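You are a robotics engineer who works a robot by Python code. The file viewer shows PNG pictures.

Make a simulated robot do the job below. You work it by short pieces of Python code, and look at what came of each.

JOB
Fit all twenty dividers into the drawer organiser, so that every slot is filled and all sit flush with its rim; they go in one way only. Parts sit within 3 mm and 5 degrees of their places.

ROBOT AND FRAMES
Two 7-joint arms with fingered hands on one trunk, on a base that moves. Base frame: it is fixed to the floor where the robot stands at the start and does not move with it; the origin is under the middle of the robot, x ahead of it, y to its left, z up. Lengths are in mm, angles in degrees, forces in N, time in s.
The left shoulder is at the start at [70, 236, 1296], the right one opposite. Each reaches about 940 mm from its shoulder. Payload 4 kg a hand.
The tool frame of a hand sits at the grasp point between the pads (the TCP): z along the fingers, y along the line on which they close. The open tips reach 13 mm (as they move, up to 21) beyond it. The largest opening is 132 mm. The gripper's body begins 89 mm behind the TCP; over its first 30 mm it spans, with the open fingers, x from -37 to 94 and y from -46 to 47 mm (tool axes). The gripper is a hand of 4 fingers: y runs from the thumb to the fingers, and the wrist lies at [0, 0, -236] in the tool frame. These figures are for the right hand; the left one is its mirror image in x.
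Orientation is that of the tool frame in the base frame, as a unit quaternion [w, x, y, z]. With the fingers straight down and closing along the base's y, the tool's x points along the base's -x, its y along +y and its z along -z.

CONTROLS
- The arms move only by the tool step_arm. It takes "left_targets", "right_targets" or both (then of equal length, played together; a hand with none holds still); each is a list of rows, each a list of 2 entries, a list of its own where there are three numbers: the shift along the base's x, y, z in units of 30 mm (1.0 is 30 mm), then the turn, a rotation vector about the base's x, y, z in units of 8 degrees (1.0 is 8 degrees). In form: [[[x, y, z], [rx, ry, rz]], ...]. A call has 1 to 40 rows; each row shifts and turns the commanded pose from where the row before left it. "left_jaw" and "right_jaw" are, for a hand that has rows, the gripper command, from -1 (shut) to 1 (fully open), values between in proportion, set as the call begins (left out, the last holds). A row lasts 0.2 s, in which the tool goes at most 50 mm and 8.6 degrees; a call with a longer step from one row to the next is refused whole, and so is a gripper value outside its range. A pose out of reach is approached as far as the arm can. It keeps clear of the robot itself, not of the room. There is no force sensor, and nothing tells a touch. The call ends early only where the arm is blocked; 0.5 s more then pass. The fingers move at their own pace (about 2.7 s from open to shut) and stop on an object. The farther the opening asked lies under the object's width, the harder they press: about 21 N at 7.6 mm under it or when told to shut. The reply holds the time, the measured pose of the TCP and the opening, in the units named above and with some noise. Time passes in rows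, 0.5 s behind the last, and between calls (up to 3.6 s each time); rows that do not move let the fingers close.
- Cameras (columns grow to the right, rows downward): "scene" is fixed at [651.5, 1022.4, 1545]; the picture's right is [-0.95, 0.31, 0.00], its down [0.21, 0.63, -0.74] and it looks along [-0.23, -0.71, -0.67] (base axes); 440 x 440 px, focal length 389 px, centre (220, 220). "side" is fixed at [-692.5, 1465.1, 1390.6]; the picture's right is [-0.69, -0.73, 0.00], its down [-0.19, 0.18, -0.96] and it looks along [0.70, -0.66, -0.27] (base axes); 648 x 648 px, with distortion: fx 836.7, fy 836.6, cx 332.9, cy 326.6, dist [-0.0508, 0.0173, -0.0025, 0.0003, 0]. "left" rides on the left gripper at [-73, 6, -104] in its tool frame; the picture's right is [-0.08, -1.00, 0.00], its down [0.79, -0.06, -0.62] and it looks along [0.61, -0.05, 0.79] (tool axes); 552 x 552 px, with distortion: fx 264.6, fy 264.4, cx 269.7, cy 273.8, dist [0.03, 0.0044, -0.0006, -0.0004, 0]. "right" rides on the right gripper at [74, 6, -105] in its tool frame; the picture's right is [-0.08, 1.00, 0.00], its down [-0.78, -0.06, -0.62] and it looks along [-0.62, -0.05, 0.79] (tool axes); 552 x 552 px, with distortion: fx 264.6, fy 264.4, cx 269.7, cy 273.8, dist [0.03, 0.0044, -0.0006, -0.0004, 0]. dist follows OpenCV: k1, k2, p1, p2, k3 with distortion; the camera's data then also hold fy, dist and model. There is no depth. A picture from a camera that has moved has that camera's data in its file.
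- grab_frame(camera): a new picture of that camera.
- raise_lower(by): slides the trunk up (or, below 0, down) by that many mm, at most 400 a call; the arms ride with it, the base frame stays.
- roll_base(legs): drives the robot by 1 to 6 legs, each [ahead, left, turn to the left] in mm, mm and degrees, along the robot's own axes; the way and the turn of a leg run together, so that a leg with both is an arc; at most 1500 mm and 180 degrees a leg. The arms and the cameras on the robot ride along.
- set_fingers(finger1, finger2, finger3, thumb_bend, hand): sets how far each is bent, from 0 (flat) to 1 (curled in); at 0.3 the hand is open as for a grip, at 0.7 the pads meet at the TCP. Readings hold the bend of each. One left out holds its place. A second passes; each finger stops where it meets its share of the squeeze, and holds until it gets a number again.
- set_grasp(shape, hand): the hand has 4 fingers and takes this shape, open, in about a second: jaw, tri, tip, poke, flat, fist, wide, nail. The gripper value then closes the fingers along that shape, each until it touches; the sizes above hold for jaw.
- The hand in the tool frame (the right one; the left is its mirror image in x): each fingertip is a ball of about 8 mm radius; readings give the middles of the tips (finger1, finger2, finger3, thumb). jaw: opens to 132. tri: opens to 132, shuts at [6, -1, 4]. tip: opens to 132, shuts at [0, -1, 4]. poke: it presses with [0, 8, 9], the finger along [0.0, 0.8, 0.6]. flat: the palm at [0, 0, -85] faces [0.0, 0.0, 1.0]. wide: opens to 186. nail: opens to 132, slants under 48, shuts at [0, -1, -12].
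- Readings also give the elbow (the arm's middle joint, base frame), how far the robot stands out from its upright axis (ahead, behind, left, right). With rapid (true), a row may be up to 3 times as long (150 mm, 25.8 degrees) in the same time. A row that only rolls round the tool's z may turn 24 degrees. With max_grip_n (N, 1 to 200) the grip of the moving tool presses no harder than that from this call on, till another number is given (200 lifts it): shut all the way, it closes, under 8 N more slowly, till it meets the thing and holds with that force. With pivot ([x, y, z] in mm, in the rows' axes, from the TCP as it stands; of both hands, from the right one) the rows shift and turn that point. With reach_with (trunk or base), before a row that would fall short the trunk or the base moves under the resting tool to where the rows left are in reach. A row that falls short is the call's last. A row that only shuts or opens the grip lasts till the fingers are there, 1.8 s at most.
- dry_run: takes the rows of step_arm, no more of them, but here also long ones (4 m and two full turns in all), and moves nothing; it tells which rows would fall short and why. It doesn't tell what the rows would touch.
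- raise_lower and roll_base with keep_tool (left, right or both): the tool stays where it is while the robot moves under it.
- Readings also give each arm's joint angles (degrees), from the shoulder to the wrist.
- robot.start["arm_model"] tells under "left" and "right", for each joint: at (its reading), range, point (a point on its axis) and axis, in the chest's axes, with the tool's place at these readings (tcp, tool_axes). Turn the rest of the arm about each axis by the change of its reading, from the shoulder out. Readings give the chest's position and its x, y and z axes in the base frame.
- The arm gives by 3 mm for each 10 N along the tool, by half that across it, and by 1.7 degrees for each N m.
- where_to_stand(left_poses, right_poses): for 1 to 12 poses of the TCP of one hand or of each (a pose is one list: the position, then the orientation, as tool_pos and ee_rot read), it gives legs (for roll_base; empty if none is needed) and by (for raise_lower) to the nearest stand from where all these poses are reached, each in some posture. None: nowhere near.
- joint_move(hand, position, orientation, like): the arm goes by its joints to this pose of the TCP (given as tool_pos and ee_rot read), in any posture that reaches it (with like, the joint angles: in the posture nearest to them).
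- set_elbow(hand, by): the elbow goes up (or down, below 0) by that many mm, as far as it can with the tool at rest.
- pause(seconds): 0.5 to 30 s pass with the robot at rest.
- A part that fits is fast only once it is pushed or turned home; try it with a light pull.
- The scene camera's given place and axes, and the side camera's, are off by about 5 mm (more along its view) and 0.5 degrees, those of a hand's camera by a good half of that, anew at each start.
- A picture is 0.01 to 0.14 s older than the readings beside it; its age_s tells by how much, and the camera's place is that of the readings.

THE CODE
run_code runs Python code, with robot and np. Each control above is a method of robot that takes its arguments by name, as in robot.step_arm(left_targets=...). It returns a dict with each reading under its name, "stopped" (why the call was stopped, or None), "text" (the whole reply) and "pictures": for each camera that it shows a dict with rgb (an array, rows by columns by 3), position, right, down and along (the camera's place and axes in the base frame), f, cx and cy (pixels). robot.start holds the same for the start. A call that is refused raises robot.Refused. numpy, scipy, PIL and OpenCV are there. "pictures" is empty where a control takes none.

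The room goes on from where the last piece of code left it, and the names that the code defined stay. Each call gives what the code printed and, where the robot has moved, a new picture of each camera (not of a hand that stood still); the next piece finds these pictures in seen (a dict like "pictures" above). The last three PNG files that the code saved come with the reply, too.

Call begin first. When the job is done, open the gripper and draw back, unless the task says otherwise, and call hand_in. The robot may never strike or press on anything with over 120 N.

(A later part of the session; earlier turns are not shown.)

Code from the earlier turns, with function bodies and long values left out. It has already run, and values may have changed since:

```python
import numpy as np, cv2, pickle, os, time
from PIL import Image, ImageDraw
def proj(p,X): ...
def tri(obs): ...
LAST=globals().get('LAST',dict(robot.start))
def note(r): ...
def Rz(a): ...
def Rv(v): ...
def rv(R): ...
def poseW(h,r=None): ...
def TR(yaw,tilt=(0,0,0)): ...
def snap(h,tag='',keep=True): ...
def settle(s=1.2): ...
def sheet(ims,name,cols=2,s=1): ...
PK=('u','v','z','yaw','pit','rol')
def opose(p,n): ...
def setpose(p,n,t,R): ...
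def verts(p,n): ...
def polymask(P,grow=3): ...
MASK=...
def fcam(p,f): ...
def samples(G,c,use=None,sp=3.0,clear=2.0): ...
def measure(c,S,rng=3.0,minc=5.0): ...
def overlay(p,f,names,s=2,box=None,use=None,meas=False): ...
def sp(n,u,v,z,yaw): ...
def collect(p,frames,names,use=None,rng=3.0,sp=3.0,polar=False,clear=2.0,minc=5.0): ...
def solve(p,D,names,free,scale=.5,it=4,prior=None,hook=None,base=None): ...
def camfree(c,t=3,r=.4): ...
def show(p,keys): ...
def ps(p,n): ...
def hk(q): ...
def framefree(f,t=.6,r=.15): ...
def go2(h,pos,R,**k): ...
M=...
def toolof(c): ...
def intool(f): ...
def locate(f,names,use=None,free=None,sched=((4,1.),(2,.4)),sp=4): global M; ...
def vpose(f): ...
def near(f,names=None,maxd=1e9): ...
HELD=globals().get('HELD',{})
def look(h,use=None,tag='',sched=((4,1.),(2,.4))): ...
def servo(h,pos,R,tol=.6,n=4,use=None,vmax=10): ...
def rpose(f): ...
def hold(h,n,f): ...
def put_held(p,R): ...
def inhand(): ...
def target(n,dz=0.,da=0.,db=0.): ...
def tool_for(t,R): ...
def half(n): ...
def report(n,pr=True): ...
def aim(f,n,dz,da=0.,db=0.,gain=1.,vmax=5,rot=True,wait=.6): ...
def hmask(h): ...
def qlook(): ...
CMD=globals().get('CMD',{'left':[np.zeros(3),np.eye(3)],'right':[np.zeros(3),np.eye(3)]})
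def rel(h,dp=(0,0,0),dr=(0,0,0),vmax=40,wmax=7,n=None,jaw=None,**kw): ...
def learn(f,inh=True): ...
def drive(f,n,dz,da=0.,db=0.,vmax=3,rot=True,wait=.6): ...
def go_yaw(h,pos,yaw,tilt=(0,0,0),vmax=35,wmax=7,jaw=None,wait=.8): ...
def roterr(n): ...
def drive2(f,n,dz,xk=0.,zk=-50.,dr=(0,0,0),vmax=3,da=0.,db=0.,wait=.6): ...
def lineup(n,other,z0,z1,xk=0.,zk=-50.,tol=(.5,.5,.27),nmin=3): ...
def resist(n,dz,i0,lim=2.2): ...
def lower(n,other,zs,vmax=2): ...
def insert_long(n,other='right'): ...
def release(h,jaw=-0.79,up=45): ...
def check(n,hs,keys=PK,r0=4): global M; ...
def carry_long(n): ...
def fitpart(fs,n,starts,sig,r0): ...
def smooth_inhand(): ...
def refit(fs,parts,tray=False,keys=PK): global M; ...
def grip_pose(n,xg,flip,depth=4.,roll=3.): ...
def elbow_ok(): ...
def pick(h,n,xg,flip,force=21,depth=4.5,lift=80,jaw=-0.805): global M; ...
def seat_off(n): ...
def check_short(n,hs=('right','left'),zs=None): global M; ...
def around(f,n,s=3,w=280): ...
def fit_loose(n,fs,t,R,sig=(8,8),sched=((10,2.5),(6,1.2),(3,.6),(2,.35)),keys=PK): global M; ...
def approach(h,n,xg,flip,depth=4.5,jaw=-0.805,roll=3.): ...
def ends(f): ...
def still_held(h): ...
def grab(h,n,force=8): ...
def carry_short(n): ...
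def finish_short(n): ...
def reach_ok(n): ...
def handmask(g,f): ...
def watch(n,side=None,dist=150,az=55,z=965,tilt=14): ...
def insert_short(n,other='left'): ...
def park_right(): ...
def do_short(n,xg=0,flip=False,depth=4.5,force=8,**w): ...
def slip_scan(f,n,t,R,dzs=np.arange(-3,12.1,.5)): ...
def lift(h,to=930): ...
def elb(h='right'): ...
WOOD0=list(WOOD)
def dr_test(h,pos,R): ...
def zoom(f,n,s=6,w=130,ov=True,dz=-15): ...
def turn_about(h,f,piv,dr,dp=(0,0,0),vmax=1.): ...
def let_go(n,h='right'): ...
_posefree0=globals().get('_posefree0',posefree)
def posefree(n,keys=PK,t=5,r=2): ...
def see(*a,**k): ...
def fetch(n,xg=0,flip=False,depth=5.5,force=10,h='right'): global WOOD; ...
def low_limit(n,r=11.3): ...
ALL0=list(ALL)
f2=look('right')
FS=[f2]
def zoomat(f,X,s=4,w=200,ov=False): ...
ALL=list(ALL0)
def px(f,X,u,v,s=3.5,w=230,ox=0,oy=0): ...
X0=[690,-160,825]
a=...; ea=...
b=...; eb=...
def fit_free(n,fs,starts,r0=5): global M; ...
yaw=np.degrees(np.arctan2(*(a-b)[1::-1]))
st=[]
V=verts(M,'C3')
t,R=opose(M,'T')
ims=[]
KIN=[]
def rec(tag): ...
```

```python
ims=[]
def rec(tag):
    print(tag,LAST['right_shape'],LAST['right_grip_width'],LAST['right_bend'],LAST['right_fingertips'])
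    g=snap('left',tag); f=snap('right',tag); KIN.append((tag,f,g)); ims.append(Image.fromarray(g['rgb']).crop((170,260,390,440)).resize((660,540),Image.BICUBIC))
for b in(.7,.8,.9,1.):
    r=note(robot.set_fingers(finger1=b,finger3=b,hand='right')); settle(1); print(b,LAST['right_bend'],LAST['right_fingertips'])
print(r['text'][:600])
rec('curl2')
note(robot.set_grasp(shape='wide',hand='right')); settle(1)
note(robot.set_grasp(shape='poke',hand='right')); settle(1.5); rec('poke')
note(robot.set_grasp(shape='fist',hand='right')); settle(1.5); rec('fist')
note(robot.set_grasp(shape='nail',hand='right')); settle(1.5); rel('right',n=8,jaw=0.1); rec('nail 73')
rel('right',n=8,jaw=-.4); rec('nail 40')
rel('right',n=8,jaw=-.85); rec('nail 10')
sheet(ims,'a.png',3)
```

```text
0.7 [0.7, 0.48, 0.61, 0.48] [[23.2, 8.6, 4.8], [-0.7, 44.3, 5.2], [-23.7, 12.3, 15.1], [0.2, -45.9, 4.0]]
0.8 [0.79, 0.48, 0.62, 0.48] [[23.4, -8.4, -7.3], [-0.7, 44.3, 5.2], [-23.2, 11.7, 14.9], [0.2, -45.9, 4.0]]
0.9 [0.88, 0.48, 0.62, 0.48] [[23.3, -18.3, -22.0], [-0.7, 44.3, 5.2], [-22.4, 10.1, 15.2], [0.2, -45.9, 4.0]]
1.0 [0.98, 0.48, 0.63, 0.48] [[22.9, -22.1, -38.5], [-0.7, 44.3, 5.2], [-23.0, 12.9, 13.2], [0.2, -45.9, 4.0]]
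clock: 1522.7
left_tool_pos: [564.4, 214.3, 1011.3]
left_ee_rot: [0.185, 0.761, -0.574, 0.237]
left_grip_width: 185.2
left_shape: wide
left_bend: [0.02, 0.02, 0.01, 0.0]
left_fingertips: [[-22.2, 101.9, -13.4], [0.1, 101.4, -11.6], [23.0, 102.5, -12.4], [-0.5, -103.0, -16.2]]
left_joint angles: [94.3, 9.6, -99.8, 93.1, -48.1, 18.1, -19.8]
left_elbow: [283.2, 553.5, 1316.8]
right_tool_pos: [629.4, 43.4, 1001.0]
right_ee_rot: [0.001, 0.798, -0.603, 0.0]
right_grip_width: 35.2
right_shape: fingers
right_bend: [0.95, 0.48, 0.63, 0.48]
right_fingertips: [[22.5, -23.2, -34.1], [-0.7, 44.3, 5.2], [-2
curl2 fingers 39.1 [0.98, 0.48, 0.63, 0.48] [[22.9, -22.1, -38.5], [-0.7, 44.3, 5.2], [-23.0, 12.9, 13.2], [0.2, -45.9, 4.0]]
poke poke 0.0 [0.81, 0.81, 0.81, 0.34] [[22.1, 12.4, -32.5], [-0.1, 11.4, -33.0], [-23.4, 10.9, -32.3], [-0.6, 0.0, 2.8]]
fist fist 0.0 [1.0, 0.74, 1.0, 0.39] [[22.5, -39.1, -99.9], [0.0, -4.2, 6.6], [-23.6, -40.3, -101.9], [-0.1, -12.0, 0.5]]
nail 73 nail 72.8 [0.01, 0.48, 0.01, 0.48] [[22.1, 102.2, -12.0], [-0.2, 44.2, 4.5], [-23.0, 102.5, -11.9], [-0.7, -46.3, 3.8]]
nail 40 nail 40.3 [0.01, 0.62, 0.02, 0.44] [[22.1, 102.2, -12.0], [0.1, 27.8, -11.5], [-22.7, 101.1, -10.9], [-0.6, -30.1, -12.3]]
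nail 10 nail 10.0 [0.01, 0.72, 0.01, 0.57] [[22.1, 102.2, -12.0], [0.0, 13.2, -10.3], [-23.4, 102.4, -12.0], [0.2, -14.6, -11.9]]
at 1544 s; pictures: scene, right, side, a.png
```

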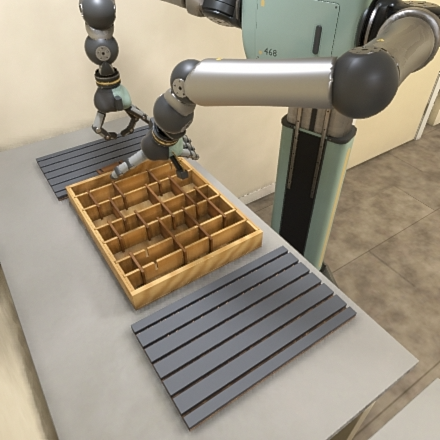

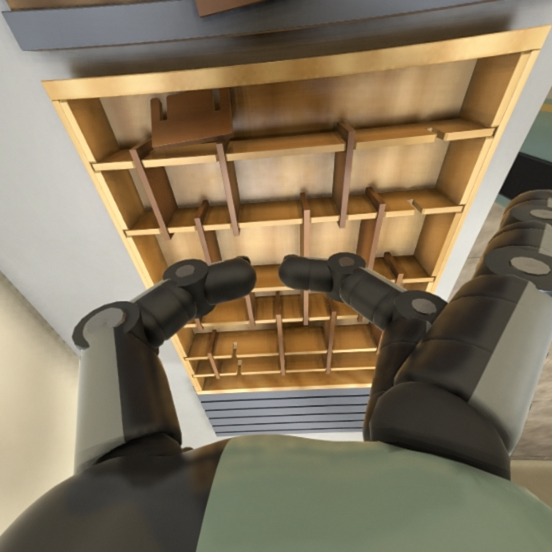

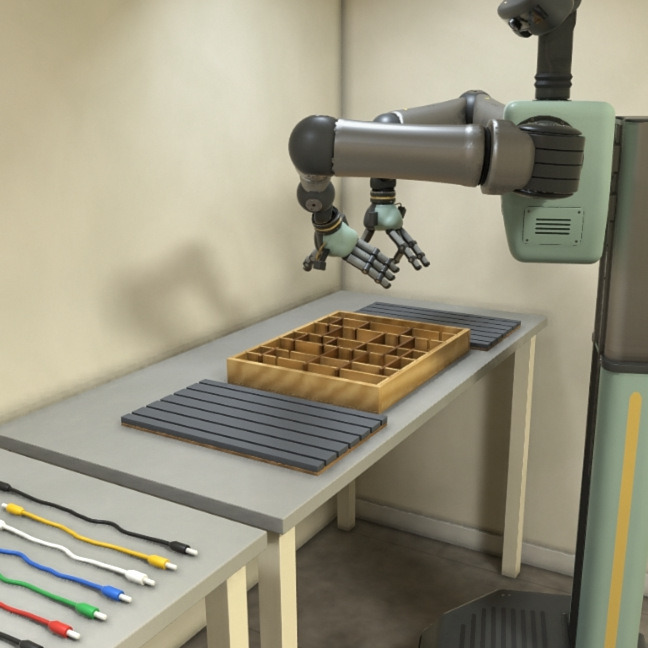

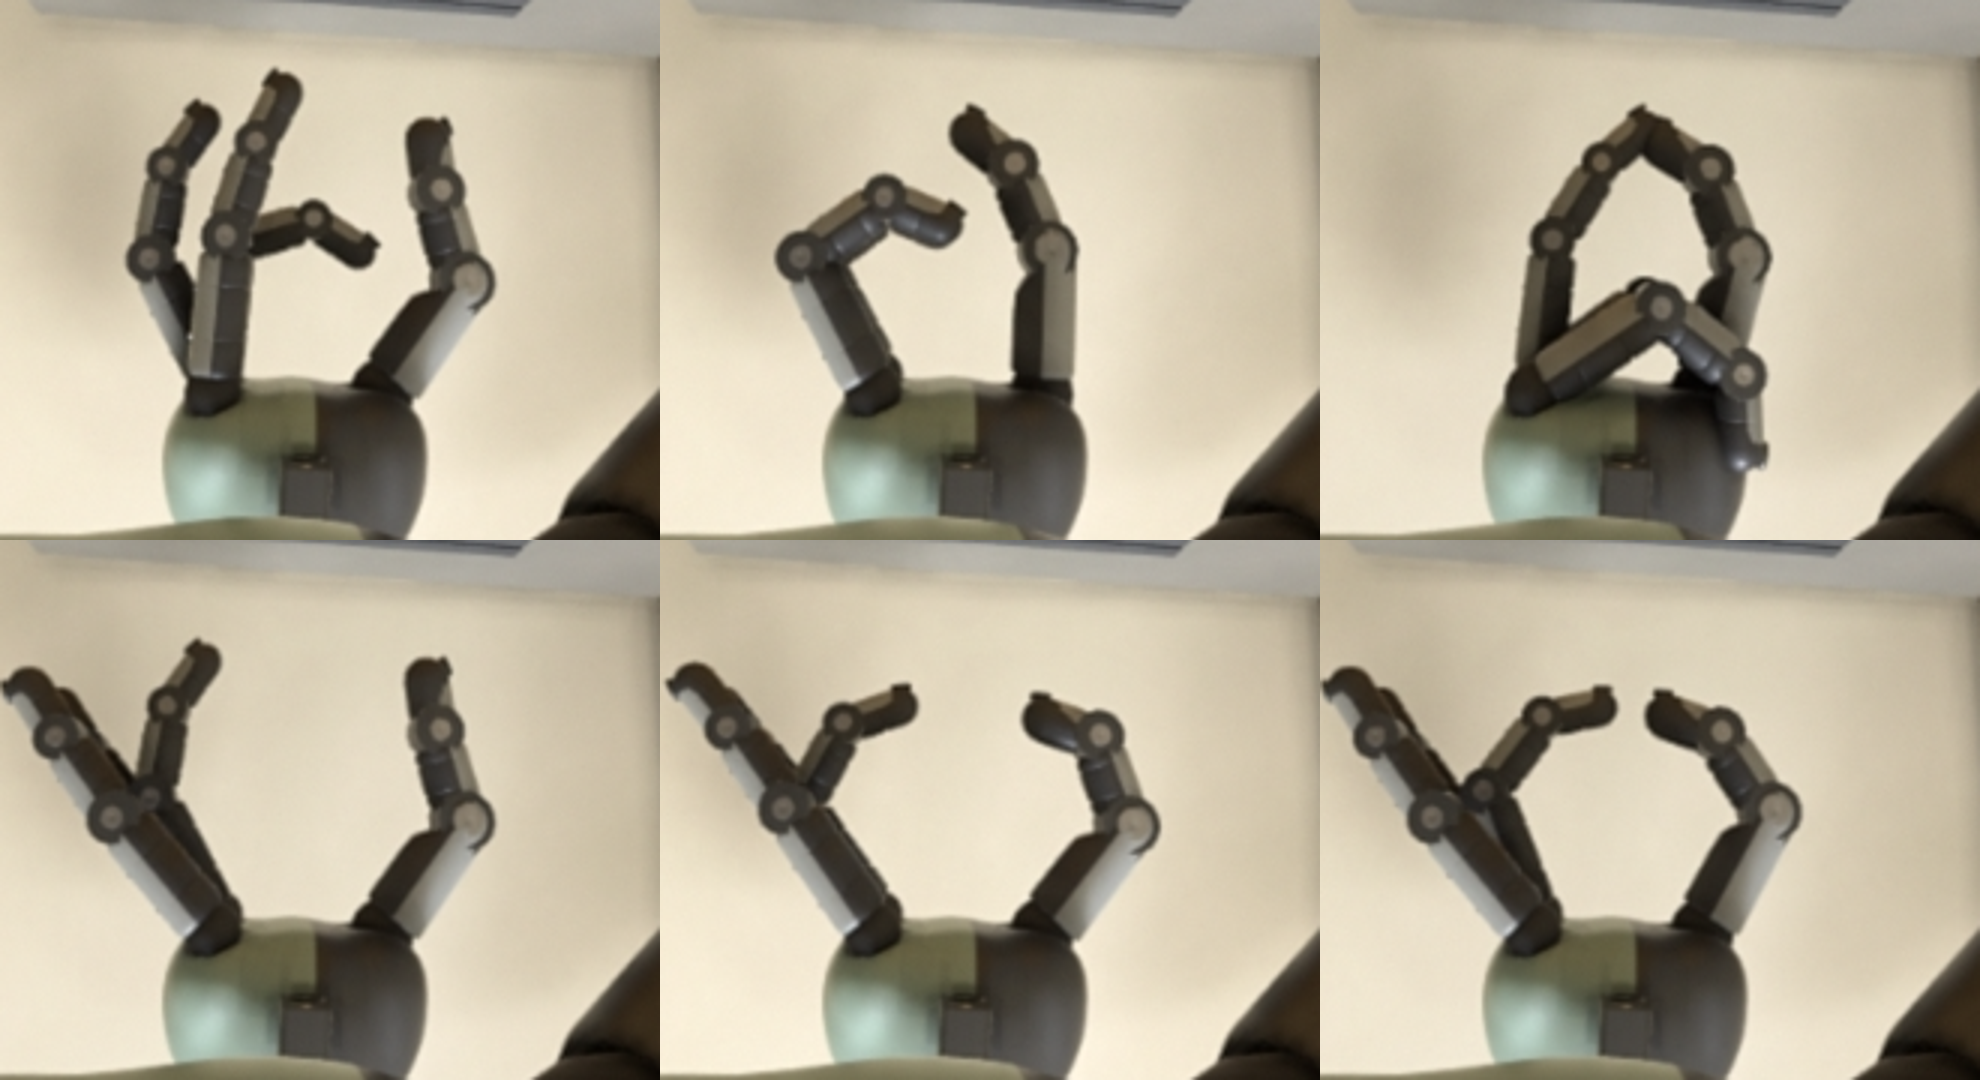

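```python
ims=[]
note(robot.set_grasp(shape='jaw',hand='right')); settle(2)
note(robot.set_grasp(shape='fist',hand='right')); settle(2.5); rec('fist')
note(robot.set_fingers(finger2=.42,thumb_bend=.42,hand='right')); settle(2); rec('pincer .42')
note(robot.set_fingers(finger2=.5,thumb_bend=.5,hand='right')); settle(1); rec('pincer .5')
note(robot.set_fingers(finger2=.36,thumb_bend=.36,hand='right')); settle(1); rec('pincer .36')
sheet(ims,'a.png',2)
```

```text
fist fist 0.1 [1.0, 0.74, 1.0, 0.38] [[23.5, -39.4, -99.3], [0.6, -4.1, 5.9], [-21.9, -39.9, -101.0], [-0.7, -13.3, 1.1]]
pincer .42 fingers 86.1 [1.0, 0.6, 1.0, 0.41] [[23.5, -39.4, -99.3], [-0.4, 22.4, 8.2], [-21.9, -39.9, -101.0], [-0.3, -46.3, -0.9]]
pincer .5 fingers 83.4 [1.0, 0.5, 1.0, 0.46] [[23.5, -39.4, -99.3], [0.4, 40.8, 4.9], [-21.9, -39.9, -101.0], [-1.1, -32.6, -3.0]]
pincer .36 fingers 91.1 [1.0, 0.36, 1.0, 0.35] [[23.5, -39.4, -99.3], [0.3, 62.6, 4.8], [-21.9, -39.9, -101.0], [0.0, -59.8, 3.4]]
at 1558 s; pictures: scene, right, side, a.png
```

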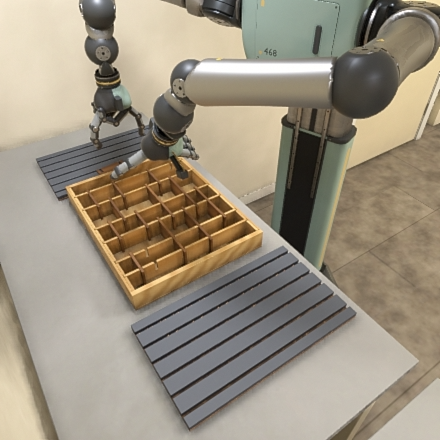

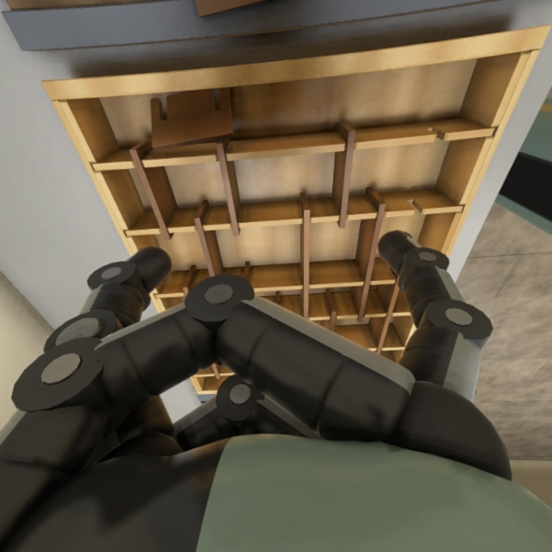

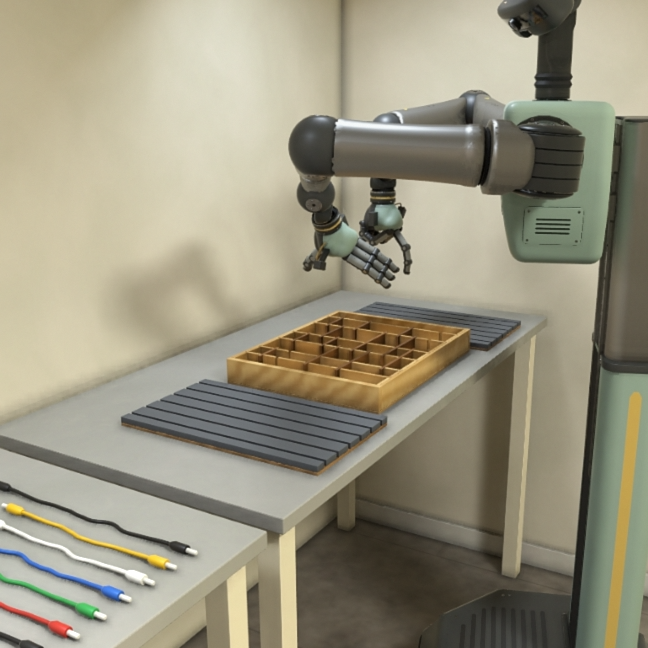

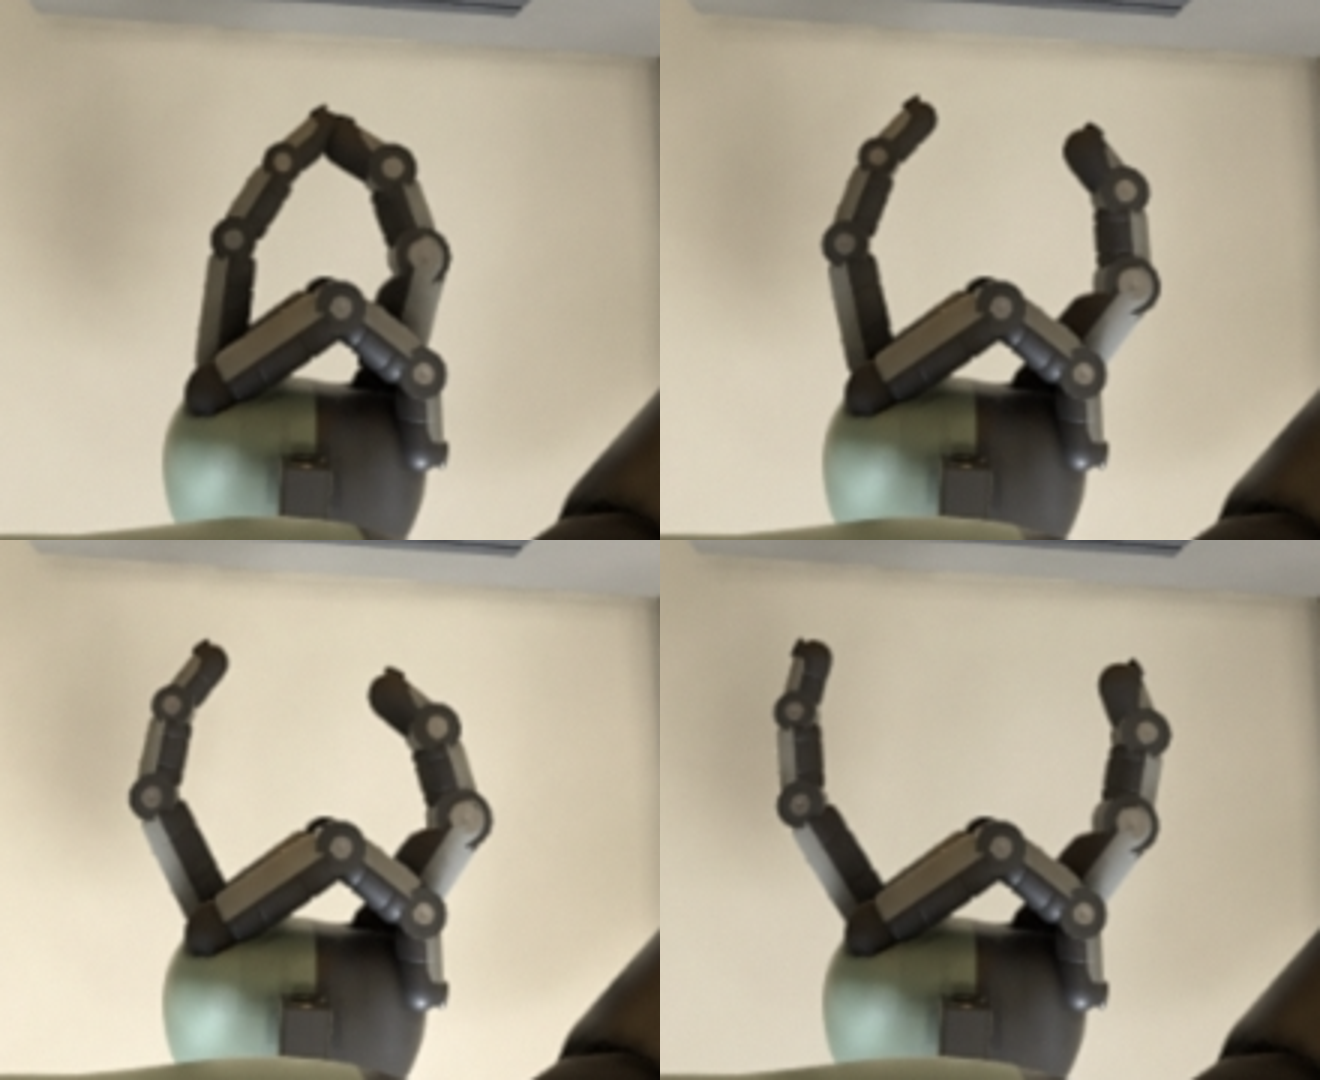

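```python
note(robot.set_grasp(shape='tip',hand='right')); settle(2)
go_yaw('left',[560,130,1000],91,wait=0)
note(robot.roll_base(legs=[[0,0,-20]])); settle(.8)
print(LAST['robot x, y, heading'],poseW('right')[0],poseW('left')[0],elb())
MASK['right_tip']=polymask([[(0,545),(65,478),(48,340),(66,268),(88,248),(165,240),(200,255),(195,300),(150,350),(182,450),(250,434),(368,440),(372,400),(385,320),(335,262),(342,232),(420,225),(470,245),(505,190),(552,185),(552,552),(0,552)]])
MASK['right_pincer']=polymask([[(0,375),(45,335),(85,270),(150,243),(215,250),(215,272),(258,285),(262,300),(385,355),(370,310),(305,255),(320,228),(395,228),(450,245),(452,285),(495,315),(478,400),(515,470),(552,520),(552,552),(0,552)]])
def hmask(h):
    s=LAST[h+'_shape']
    if s=='wide': return MASK[h+'_wide']
    if s in('tip','nail'): return MASK[h+'_tip']
    if s=='fingers': return MASK[h+'_pincer']
    return MASK[h+'_open'] if LAST[h+'_grip_width']>100 else MASK[h+'_near']
n='B2'; WOOD=[k for k in WOOD0 if k!=n]+['RR']
go_yaw('right',[621,-255,900],97,jaw=.62,wait=.6); f1=look('right')
go_yaw('right',[640,-255,900],10,wait=.6); f2=look('right')
go_yaw('right',[621,-242,880],97,wait=.6); f3=look('right')
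go_yaw('left',[610,-60,985],91,tilt=(-18,0,0),wait=.6); g=look('left')
fit_free(n,[f1,f2,f3],[opose(M,n)])
print(LAST['right_grip_width'],LAST['right_fingertips'])
sheet([overlay(M,f3,ALL,s=1.6),overlay(M,g,ALL,s=1.6)],'a.png',2)
```

```text
[97.2, 98.2, 15.4] [ 521.54 -282.93 1000.6 ] [553.64 -28.67 997.8 ] [ 322.79 -478.34 1357.9 ]
   [ 620.5 -231.   818.8    6.8   -0.3  -91. ] 451 [(214, 0.16), (173, 0.14), (277, 0.15)]
106.1 [[23.2, 103.5, -12.2], [-0.2, 60.7, 4.8], [-22.5, 99.3, -9.1], [-0.1, -63.2, 4.1]]
at 1577 s; pictures: scene, right, left, side, a.png
```

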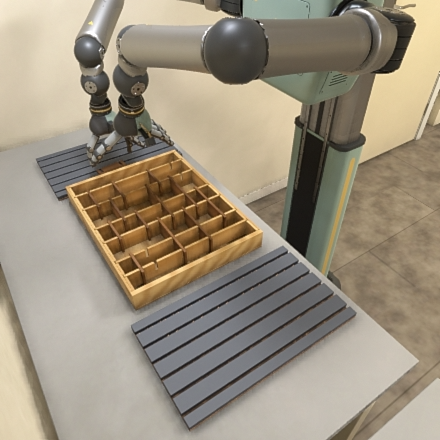

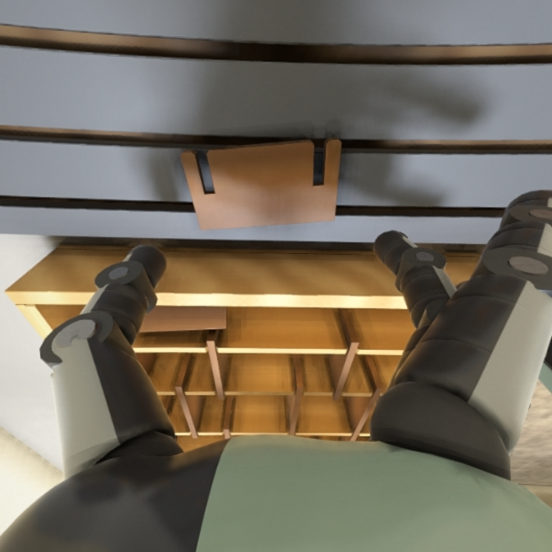

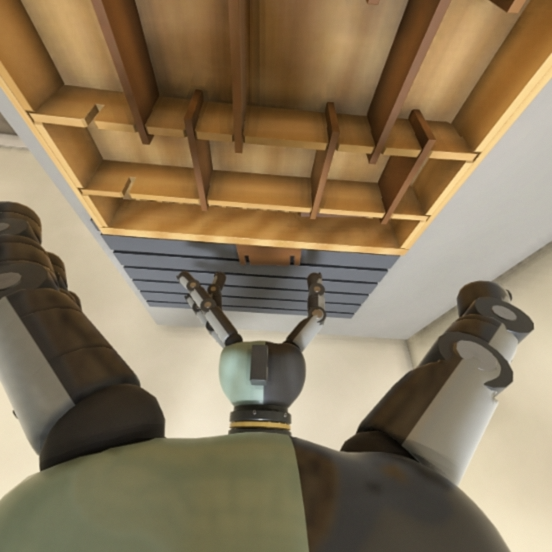

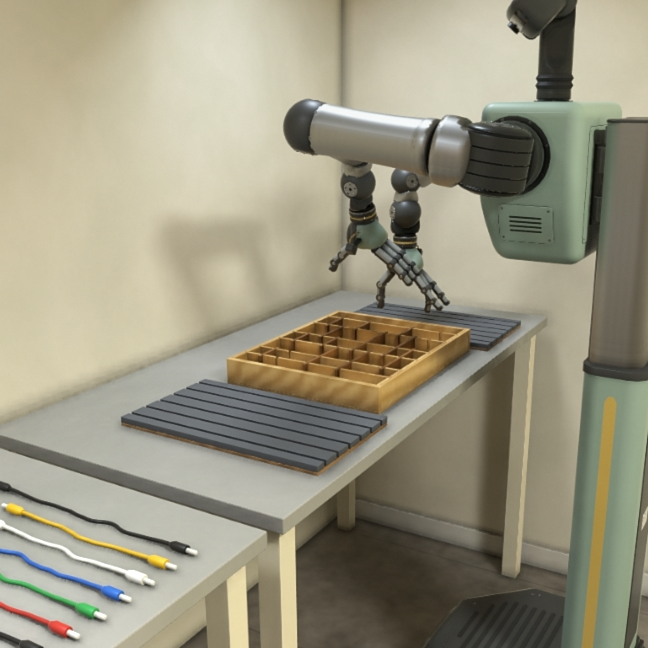

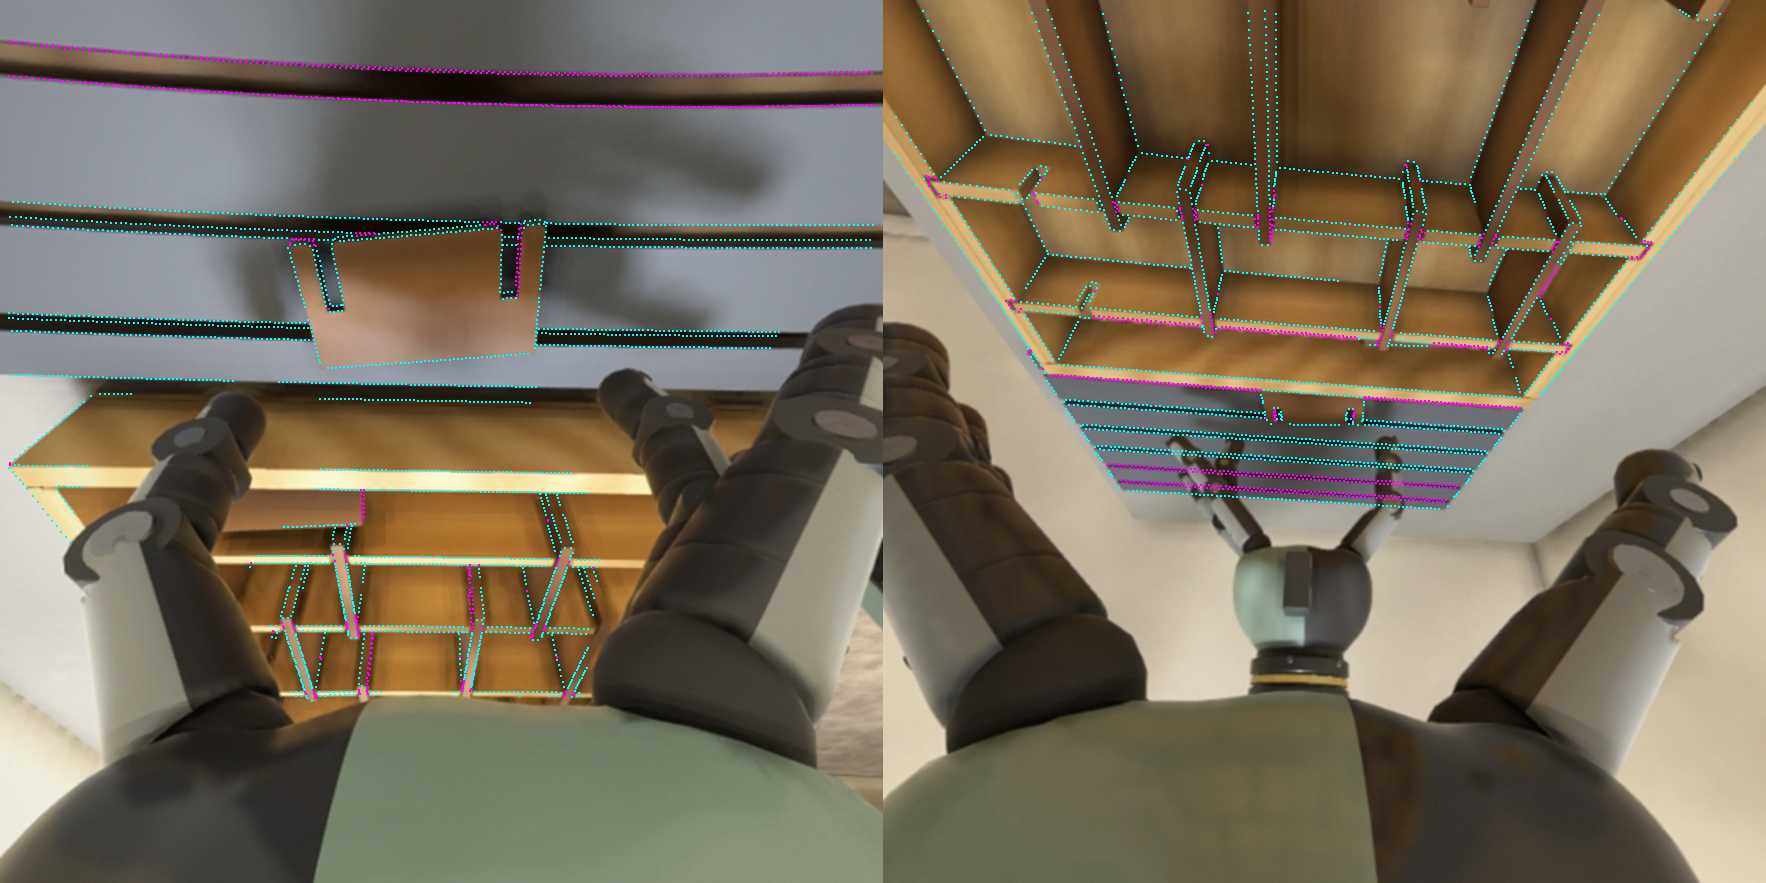

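```python
open('lib20.py','w').write('''
def glide(h,gp,gR,offs,vmax=6,tolr=.4,maxerr=2.5,wait=.5,off=None):
    """come to gp through gp+offs, correcting by the hand's own camera"""
    off=[] if off is None else off
    for i,o in enumerate(offs):
        f=look(h); p,R=vpose(f)
        if f['inf']['med']>.4 or f['inf']['n']<100: raise RuntimeError('bad fit %s %s'%(f['inf']['n'],f['inf']['med']))
        if i>1 and np.abs(p-gp-offs[i-1]).max()>maxerr: raise RuntimeError('off course %s'%(p-gp-offs[i-1]))
        if i==1: off.clear()
        off.append(p-CMD[h][0]); dr=rv(gR@R.T); dr=dr*(np.abs(dr)>tolr)
        rel(h,gp+np.asarray(o,float)-np.mean(off,0)-CMD[h][0],dr,vmax=vmax,wmax=4); settle(wait)
    f=look(h); p,R=vpose(f); print(' at',p-gp,rv(R@gR.T),'fit',f['inf']['n'],round(f['inf']['med'],2)); return f
def tips(f):
    p,R=vpose(f); return np.array(f['rd'][f['cam']+'_fingertips'])@R.T+p
def tips_in(f,n):
    t,R=opose(M,n); return (tips(f)-t)@R
''')
exec(open('lib20.py').read())
t,R=opose(M,n); yaw=M[n+'.yaw']+90; gR=TR(yaw)
gp=t+R@[0,0,-12]; gp[2]=816+8+4.6+.3; gp=gp+gR[:,1]*1.0
rel('right',n=4,jaw=.55,max_grip_n=6)
f=glide('right',gp,gR,[(0,0,22),(0,0,12),(0,0,5),(0,0,0)],vmax=5)
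print(tips(f),tips_in(f,n),LAST['right_grip_width'])
sheet([overlay(M,f,ALL,s=1.6)],'a.png',1)
```

```text
at [-1.16 -0.15  2.61] [-0.07  0.41  0.17] fit 765 0.22
[[ 519.54 -277.96  843.57]
 [ 561.44 -249.91  826.94]
 [ 515.98 -232.86  843.94]
 [ 680.24 -235.97  827.47]] [[-105.7   -24.73  -35.13]
 [ -60.87   -8.26  -11.92]
 [-103.92  -25.85   10.06]
 [  58.74   -8.18  -12.08]] 102.1
at 1585 s; pictures: scene, right, side, a.png
```

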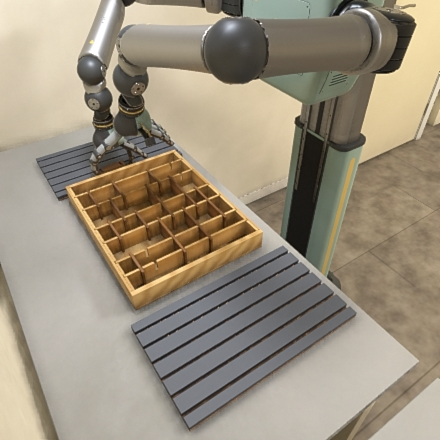

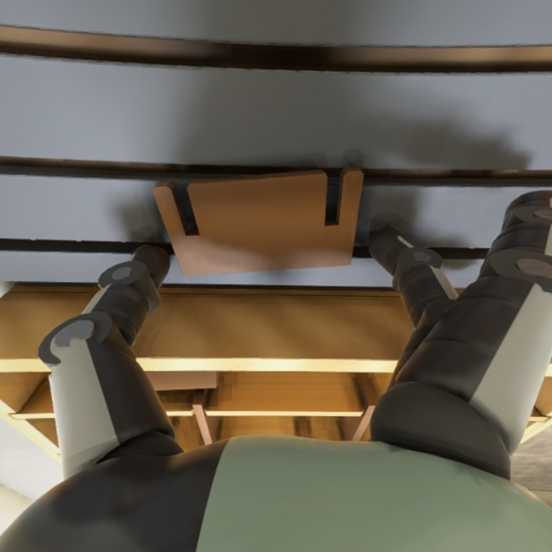

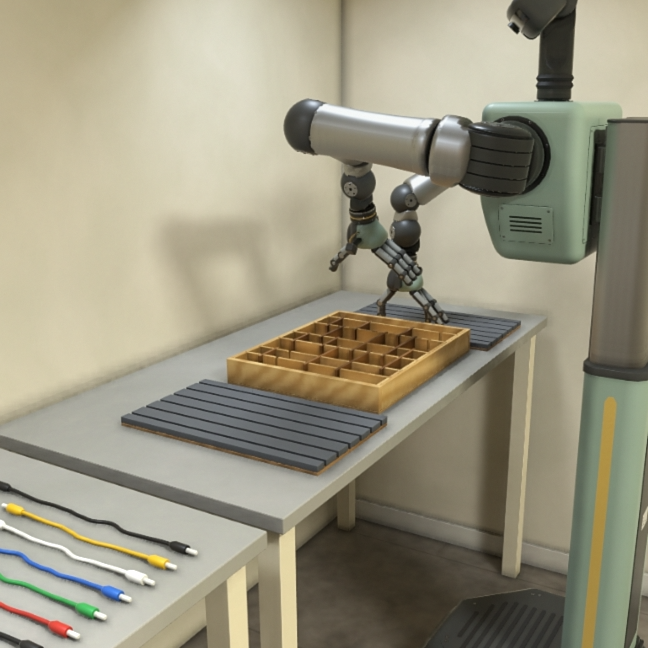

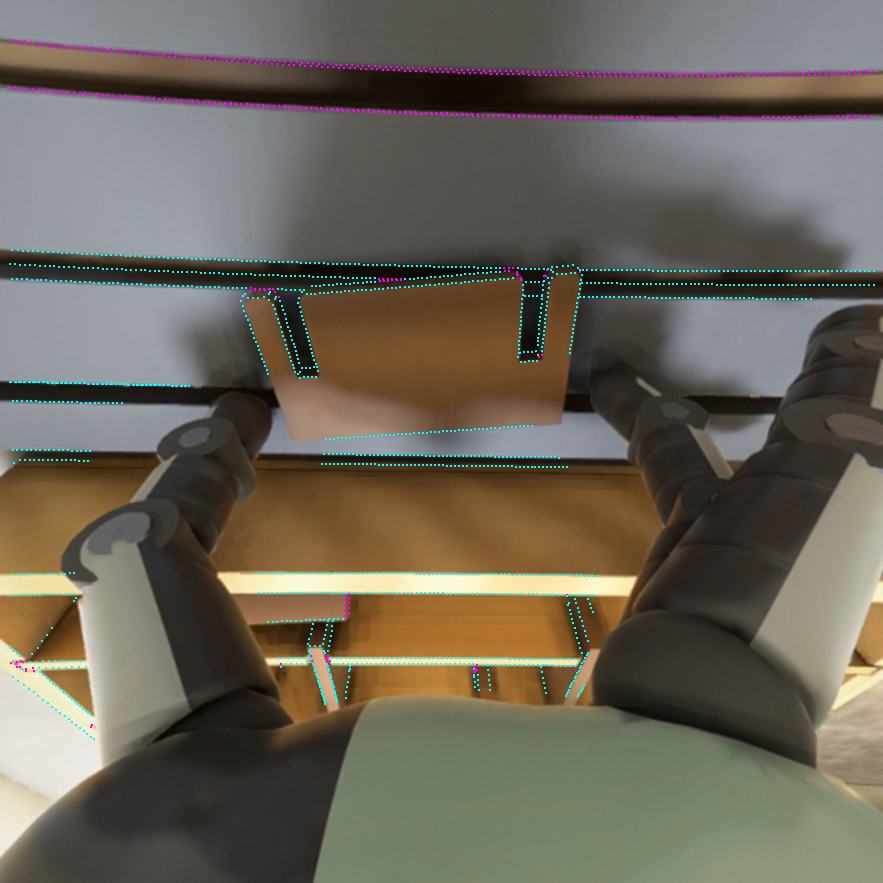

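```python
rel('right',(0,0,9),vmax=3); settle(.5)
t,R=opose(M,n); gp=t+R@[0,0,-24]; gp[2]=828.2+4.5; gp=gp+gR[:,1]*1.0
f=glide('right',gp,gR,[(0,0,5),(0,0,3),(0,0,0)],vmax=4)
print(tips_in(f,n)[[1,3]],tips(f)[[1,3]])
rel('right',n=10,jaw=-1,max_grip_n=4); settle(.8)
f=look('right'); fit_free(n,[f],[opose(M,n)],r0=4); print(LAST['right_grip_width'],tips_in(f,n)[[1,3]],tips(f)[[1,3]],LAST['right_fingertips'])
sheet([overlay(M,f,ALL,s=1.6)],'a.png',1)
```

```text
at [-0.16 -0.09  0.63] [-0.39  0.26  0.09] fit 862 0.31
[[-59.85  -9.75 -23.95]
 [ 59.76  -9.91 -24.27]] [[ 563.86 -261.71  828.64]
 [ 682.67 -247.93  829.41]]
   [ 621.4 -230.8  818.9    6.8   -0.3  -90.4] 206 [(300, 0.16)]
80.9 [[-49.61 -10.92 -24.24]
 [ 50.98  -9.68 -24.23]] [[ 574.96 -260.65  829.73]
 [ 674.86 -248.8   829.05]] [[22.8, 89.6, -2.1], [0.3, 47.9, 4.5], [-21.9, 89.2, -0.9], [0.5, -52.7, 4.7]]
at 1594 s; pictures: scene, right, side, a.png
```

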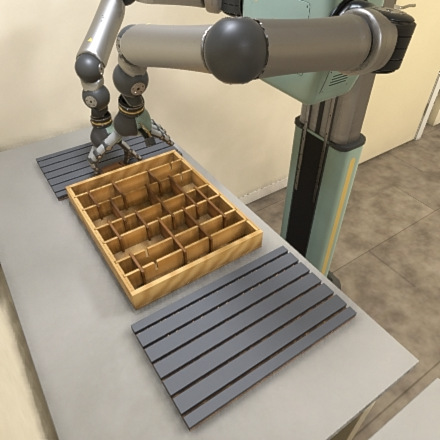

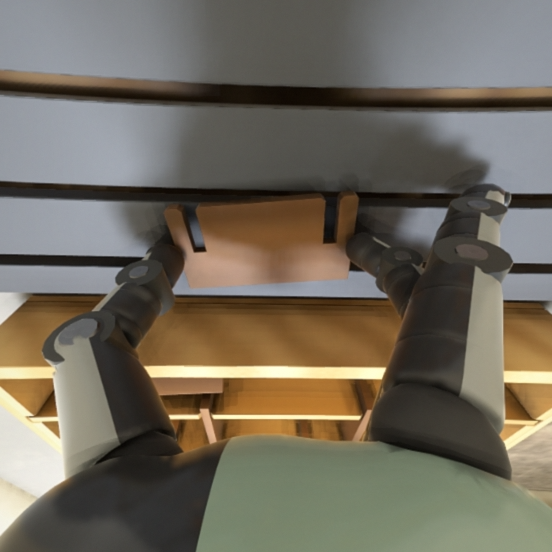

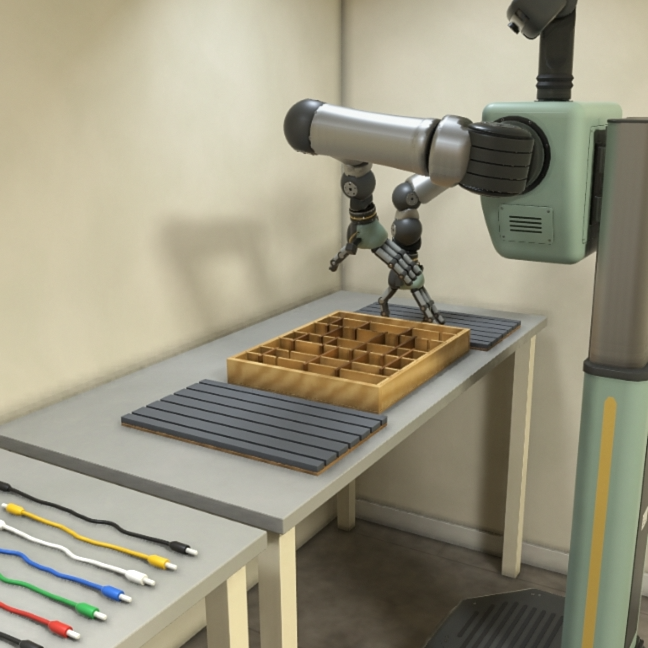

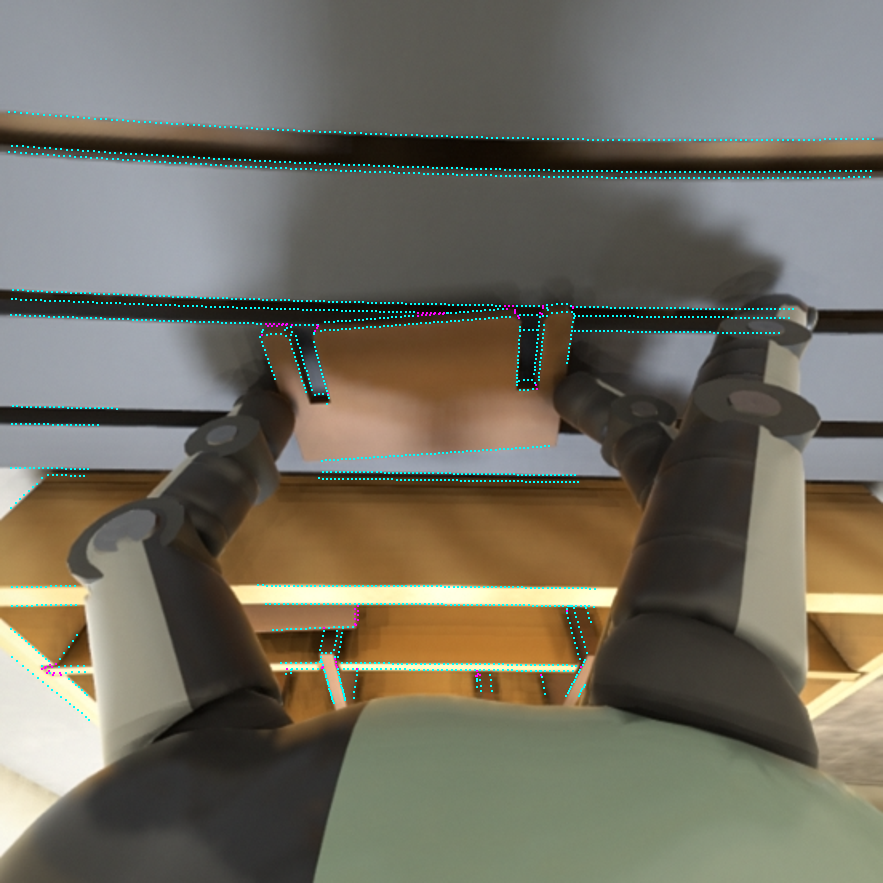

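```python
hold('right',n,f)
def track(r0=5,pr=True):
    h,n=HELD['h'],HELD['n']; f=snap(h,'track '+n); f['mask']=hmask(h); put_held(*rpose(f))
    f['inf']=locate(f,ALL,use=[k for k in WOOD if k!=n]); put_held(*vpose(f))
    fit_free(n,[f],[opose(M,n)],r0=r0); hold(h,n,f)
    if pr: print('   tips on part',tips_in(f,n)[[1,3]].round(1).tolist(),'z',tips(f)[[1,3],2].round(1),'width',LAST[h+'_grip_width'],'cam',f['inf']['n'],round(f['inf']['med'],2))
    return f
for d in((0,-12,0),(0,-25,0),(0,-38,0)):
    rel('right',d,vmax=3); settle(.5); f=track()
    if abs(tips_in(f,n)[[1,3],2].mean()+24)>4: raise RuntimeError('does not follow')
sheet([overlay(M,f,ALL,s=1.6)],'a.png',1)
```

```text
[ 622.1 -242.4  822.5    6.6   -1.7  -88.1] 64 [(236, 0.47)]
   tips on part [[-41.6, -9.8, -24.0], [44.8, -9.4, -24.3]] z [830.2 832.4] width 69.0 cam 980 0.22
   [ 620.8 -266.6  822.4    7.9   -0.1  -87.8] 97 [(229, 0.24)]
   tips on part [[-40.2, -9.8, -25.0], [45.2, -10.8, -26.1]] z [831.1 832.3] width 68.4 cam 976 0.18
   [ 622.2 -304.4  822.3    8.4    0.4  -88. ] 92 [(228, 0.23)]
   tips on part [[-40.3, -9.0, -24.9], [45.1, -11.0, -26.7]] z [830.8 832.1] width 68.4 cam 1041 0.22
at 1601 s; pictures: scene, right, side, a.png
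```

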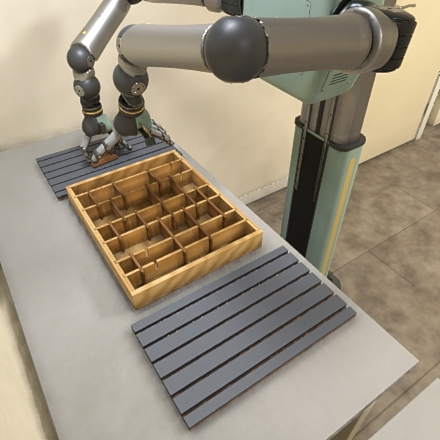

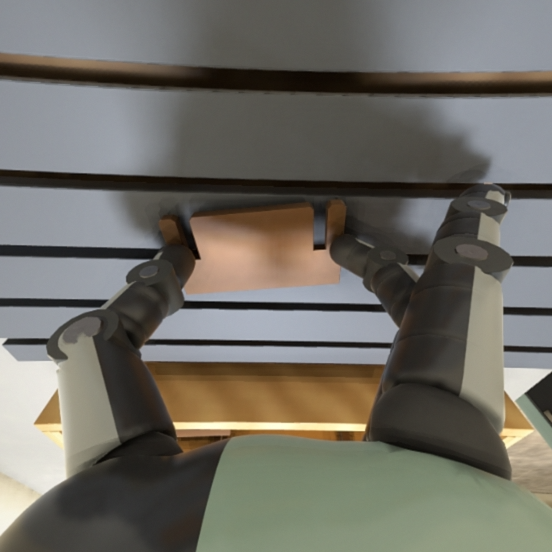

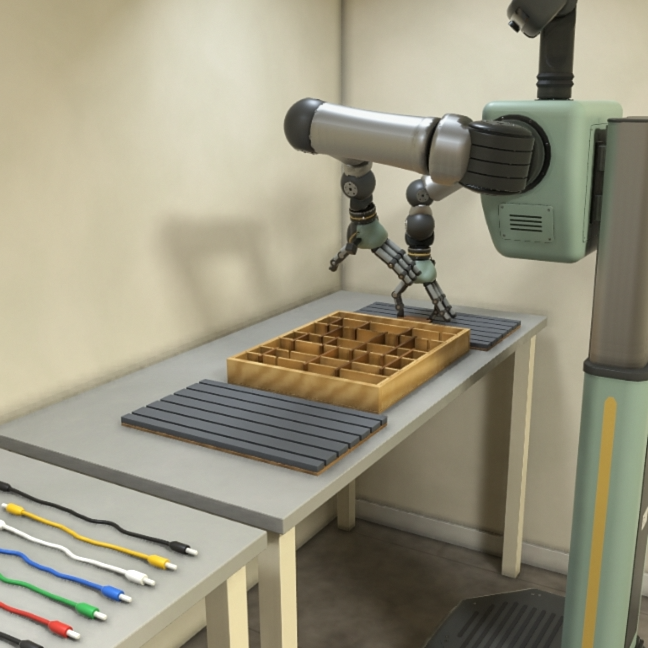

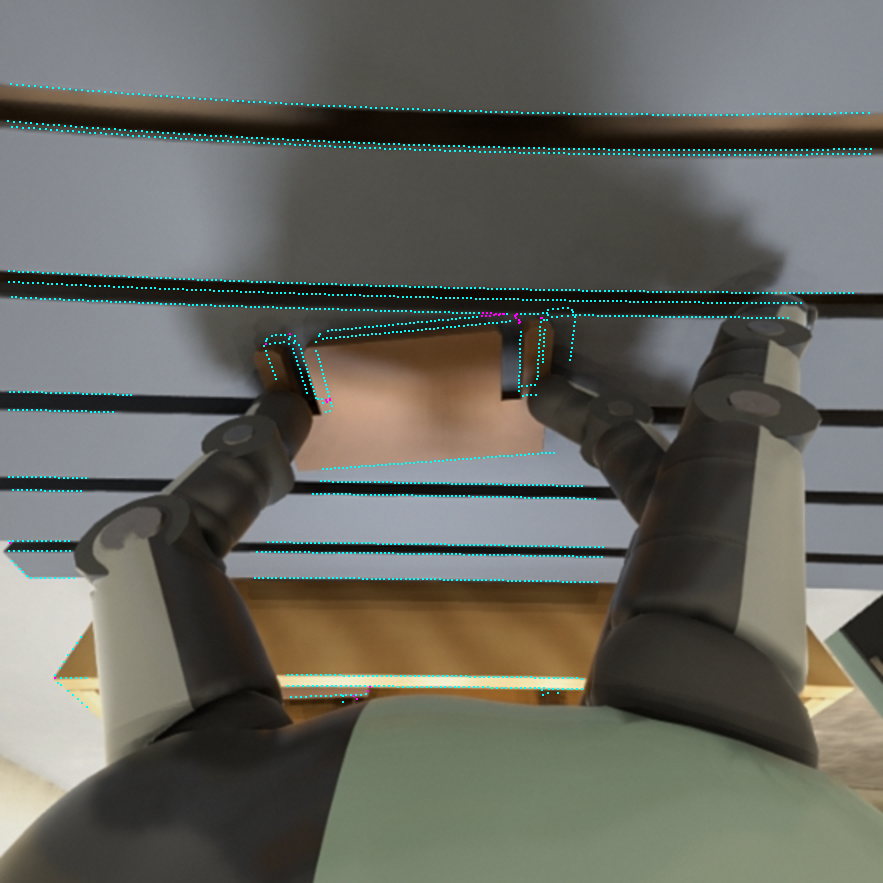

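```python
def fit_flat(n,fs,shifts=((0,0,0),(5,0,0),(-5,0,0),(0,4,0),(0,-4,0),(0,0,4),(0,0,-4)),z=818.9):
    global M
    t0,R0=opose(M,n); best=None; yaw0=np.degrees(np.arctan2(R0[1,0],R0[0,0]))
    for dx,dy,da in shifts:
        q=dict(M); R=Rz(yaw0+da)@Rv([-90,0,0]); c=t0+R0@[0,0,-25]+Rz(yaw0)@[dx,dy,0]; t=c-R@[0,0,-25]; t[2]=z; setpose(q,n,t,R)
        fre=_posefree0(n,('u','v','yaw'),4,4); base={k:q[k] for k in fre}; names=[k for k in ALL if k in(n,'RR','T')]
        for rng,sc in((6,1.5),(3,.8),(2,.4)):
            D=collect(q,fs,names,use=[n],rng=rng,sp=2.5,clear=1.5,minc=3); q,i3=solve(q,D,names,fre,sc,2,base=base)
        score=sum(float((np.minimum(S['g']/20,1)*np.exp(-.5*(S['r']/.4)**2)).sum()) for S in D)
        if best is None or score>best[0]: best=(score,q,i3)
    M=best[1]; print('  flat',np.round([M[n+'.'+k] for k in('u','v','yaw')],1),round(best[0]),best[2]['n'],round(best[2]['med'],2))
def trackf():
    h,n=HELD['h'],HELD['n']; f=snap(h,'track '+n); f['mask']=hmask(h); put_held(*rpose(f))
    f['inf']=locate(f,ALL,use=[k for k in WOOD if k!=n]); put_held(*vpose(f)); fit_flat(n,[f]); hold(h,n,f)
    print('   tips on part',tips_in(f,n)[[1,3]].round(1).tolist(),'z',tips(f)[[1,3],2].round(1),'width',LAST[h+'_grip_width'],'cam',f['inf']['n'],round(f['inf']['med'],2),'cmd-z',round(vpose(f)[0][2]-CMD[h][0][2],1))
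    return f
f=trackf(); ims=[overlay(M,f,ALL,s=1.6)]
for i in range(2):
    rel('right',(12,-3,0),(0,0,-16),wmax=2); settle(.5); f=trackf()
    if abs(tips_in(f,n)[[1,3],2]+24).max()>9: raise RuntimeError('does not follow')
sheet(ims+[overlay(M,f,ALL,s=1.6)],'a.png',2)
```

```text
flat [ 621.5 -301.4    8.1] 110 227 0.29
   tips on part [[-39.9, -11.9, -28.5], [45.5, -13.2, -29.9]] z [830.8 832.1] width 68.4 cam 1042 0.21 cmd-z 977.2
  flat [ 646.5 -305.4   -7.9] 128 275 0.47
   tips on part [[-45.1, -10.8, -27.2], [40.6, -12.1, -28.8]] z [829.7 831. ] width 68.3 cam 886 0.37 cmd-z 975.7
  flat [ 662.1 -312.3  -23.6] 177 272 0.22
   tips on part [[-45.9, -11.6, -28.0], [40.9, -13.7, -29.4]] z [830.5 832.6] width 68.3 cam 722 0.13 cmd-z 977.4
at 1606 s; pictures: scene, right, side, a.png
```

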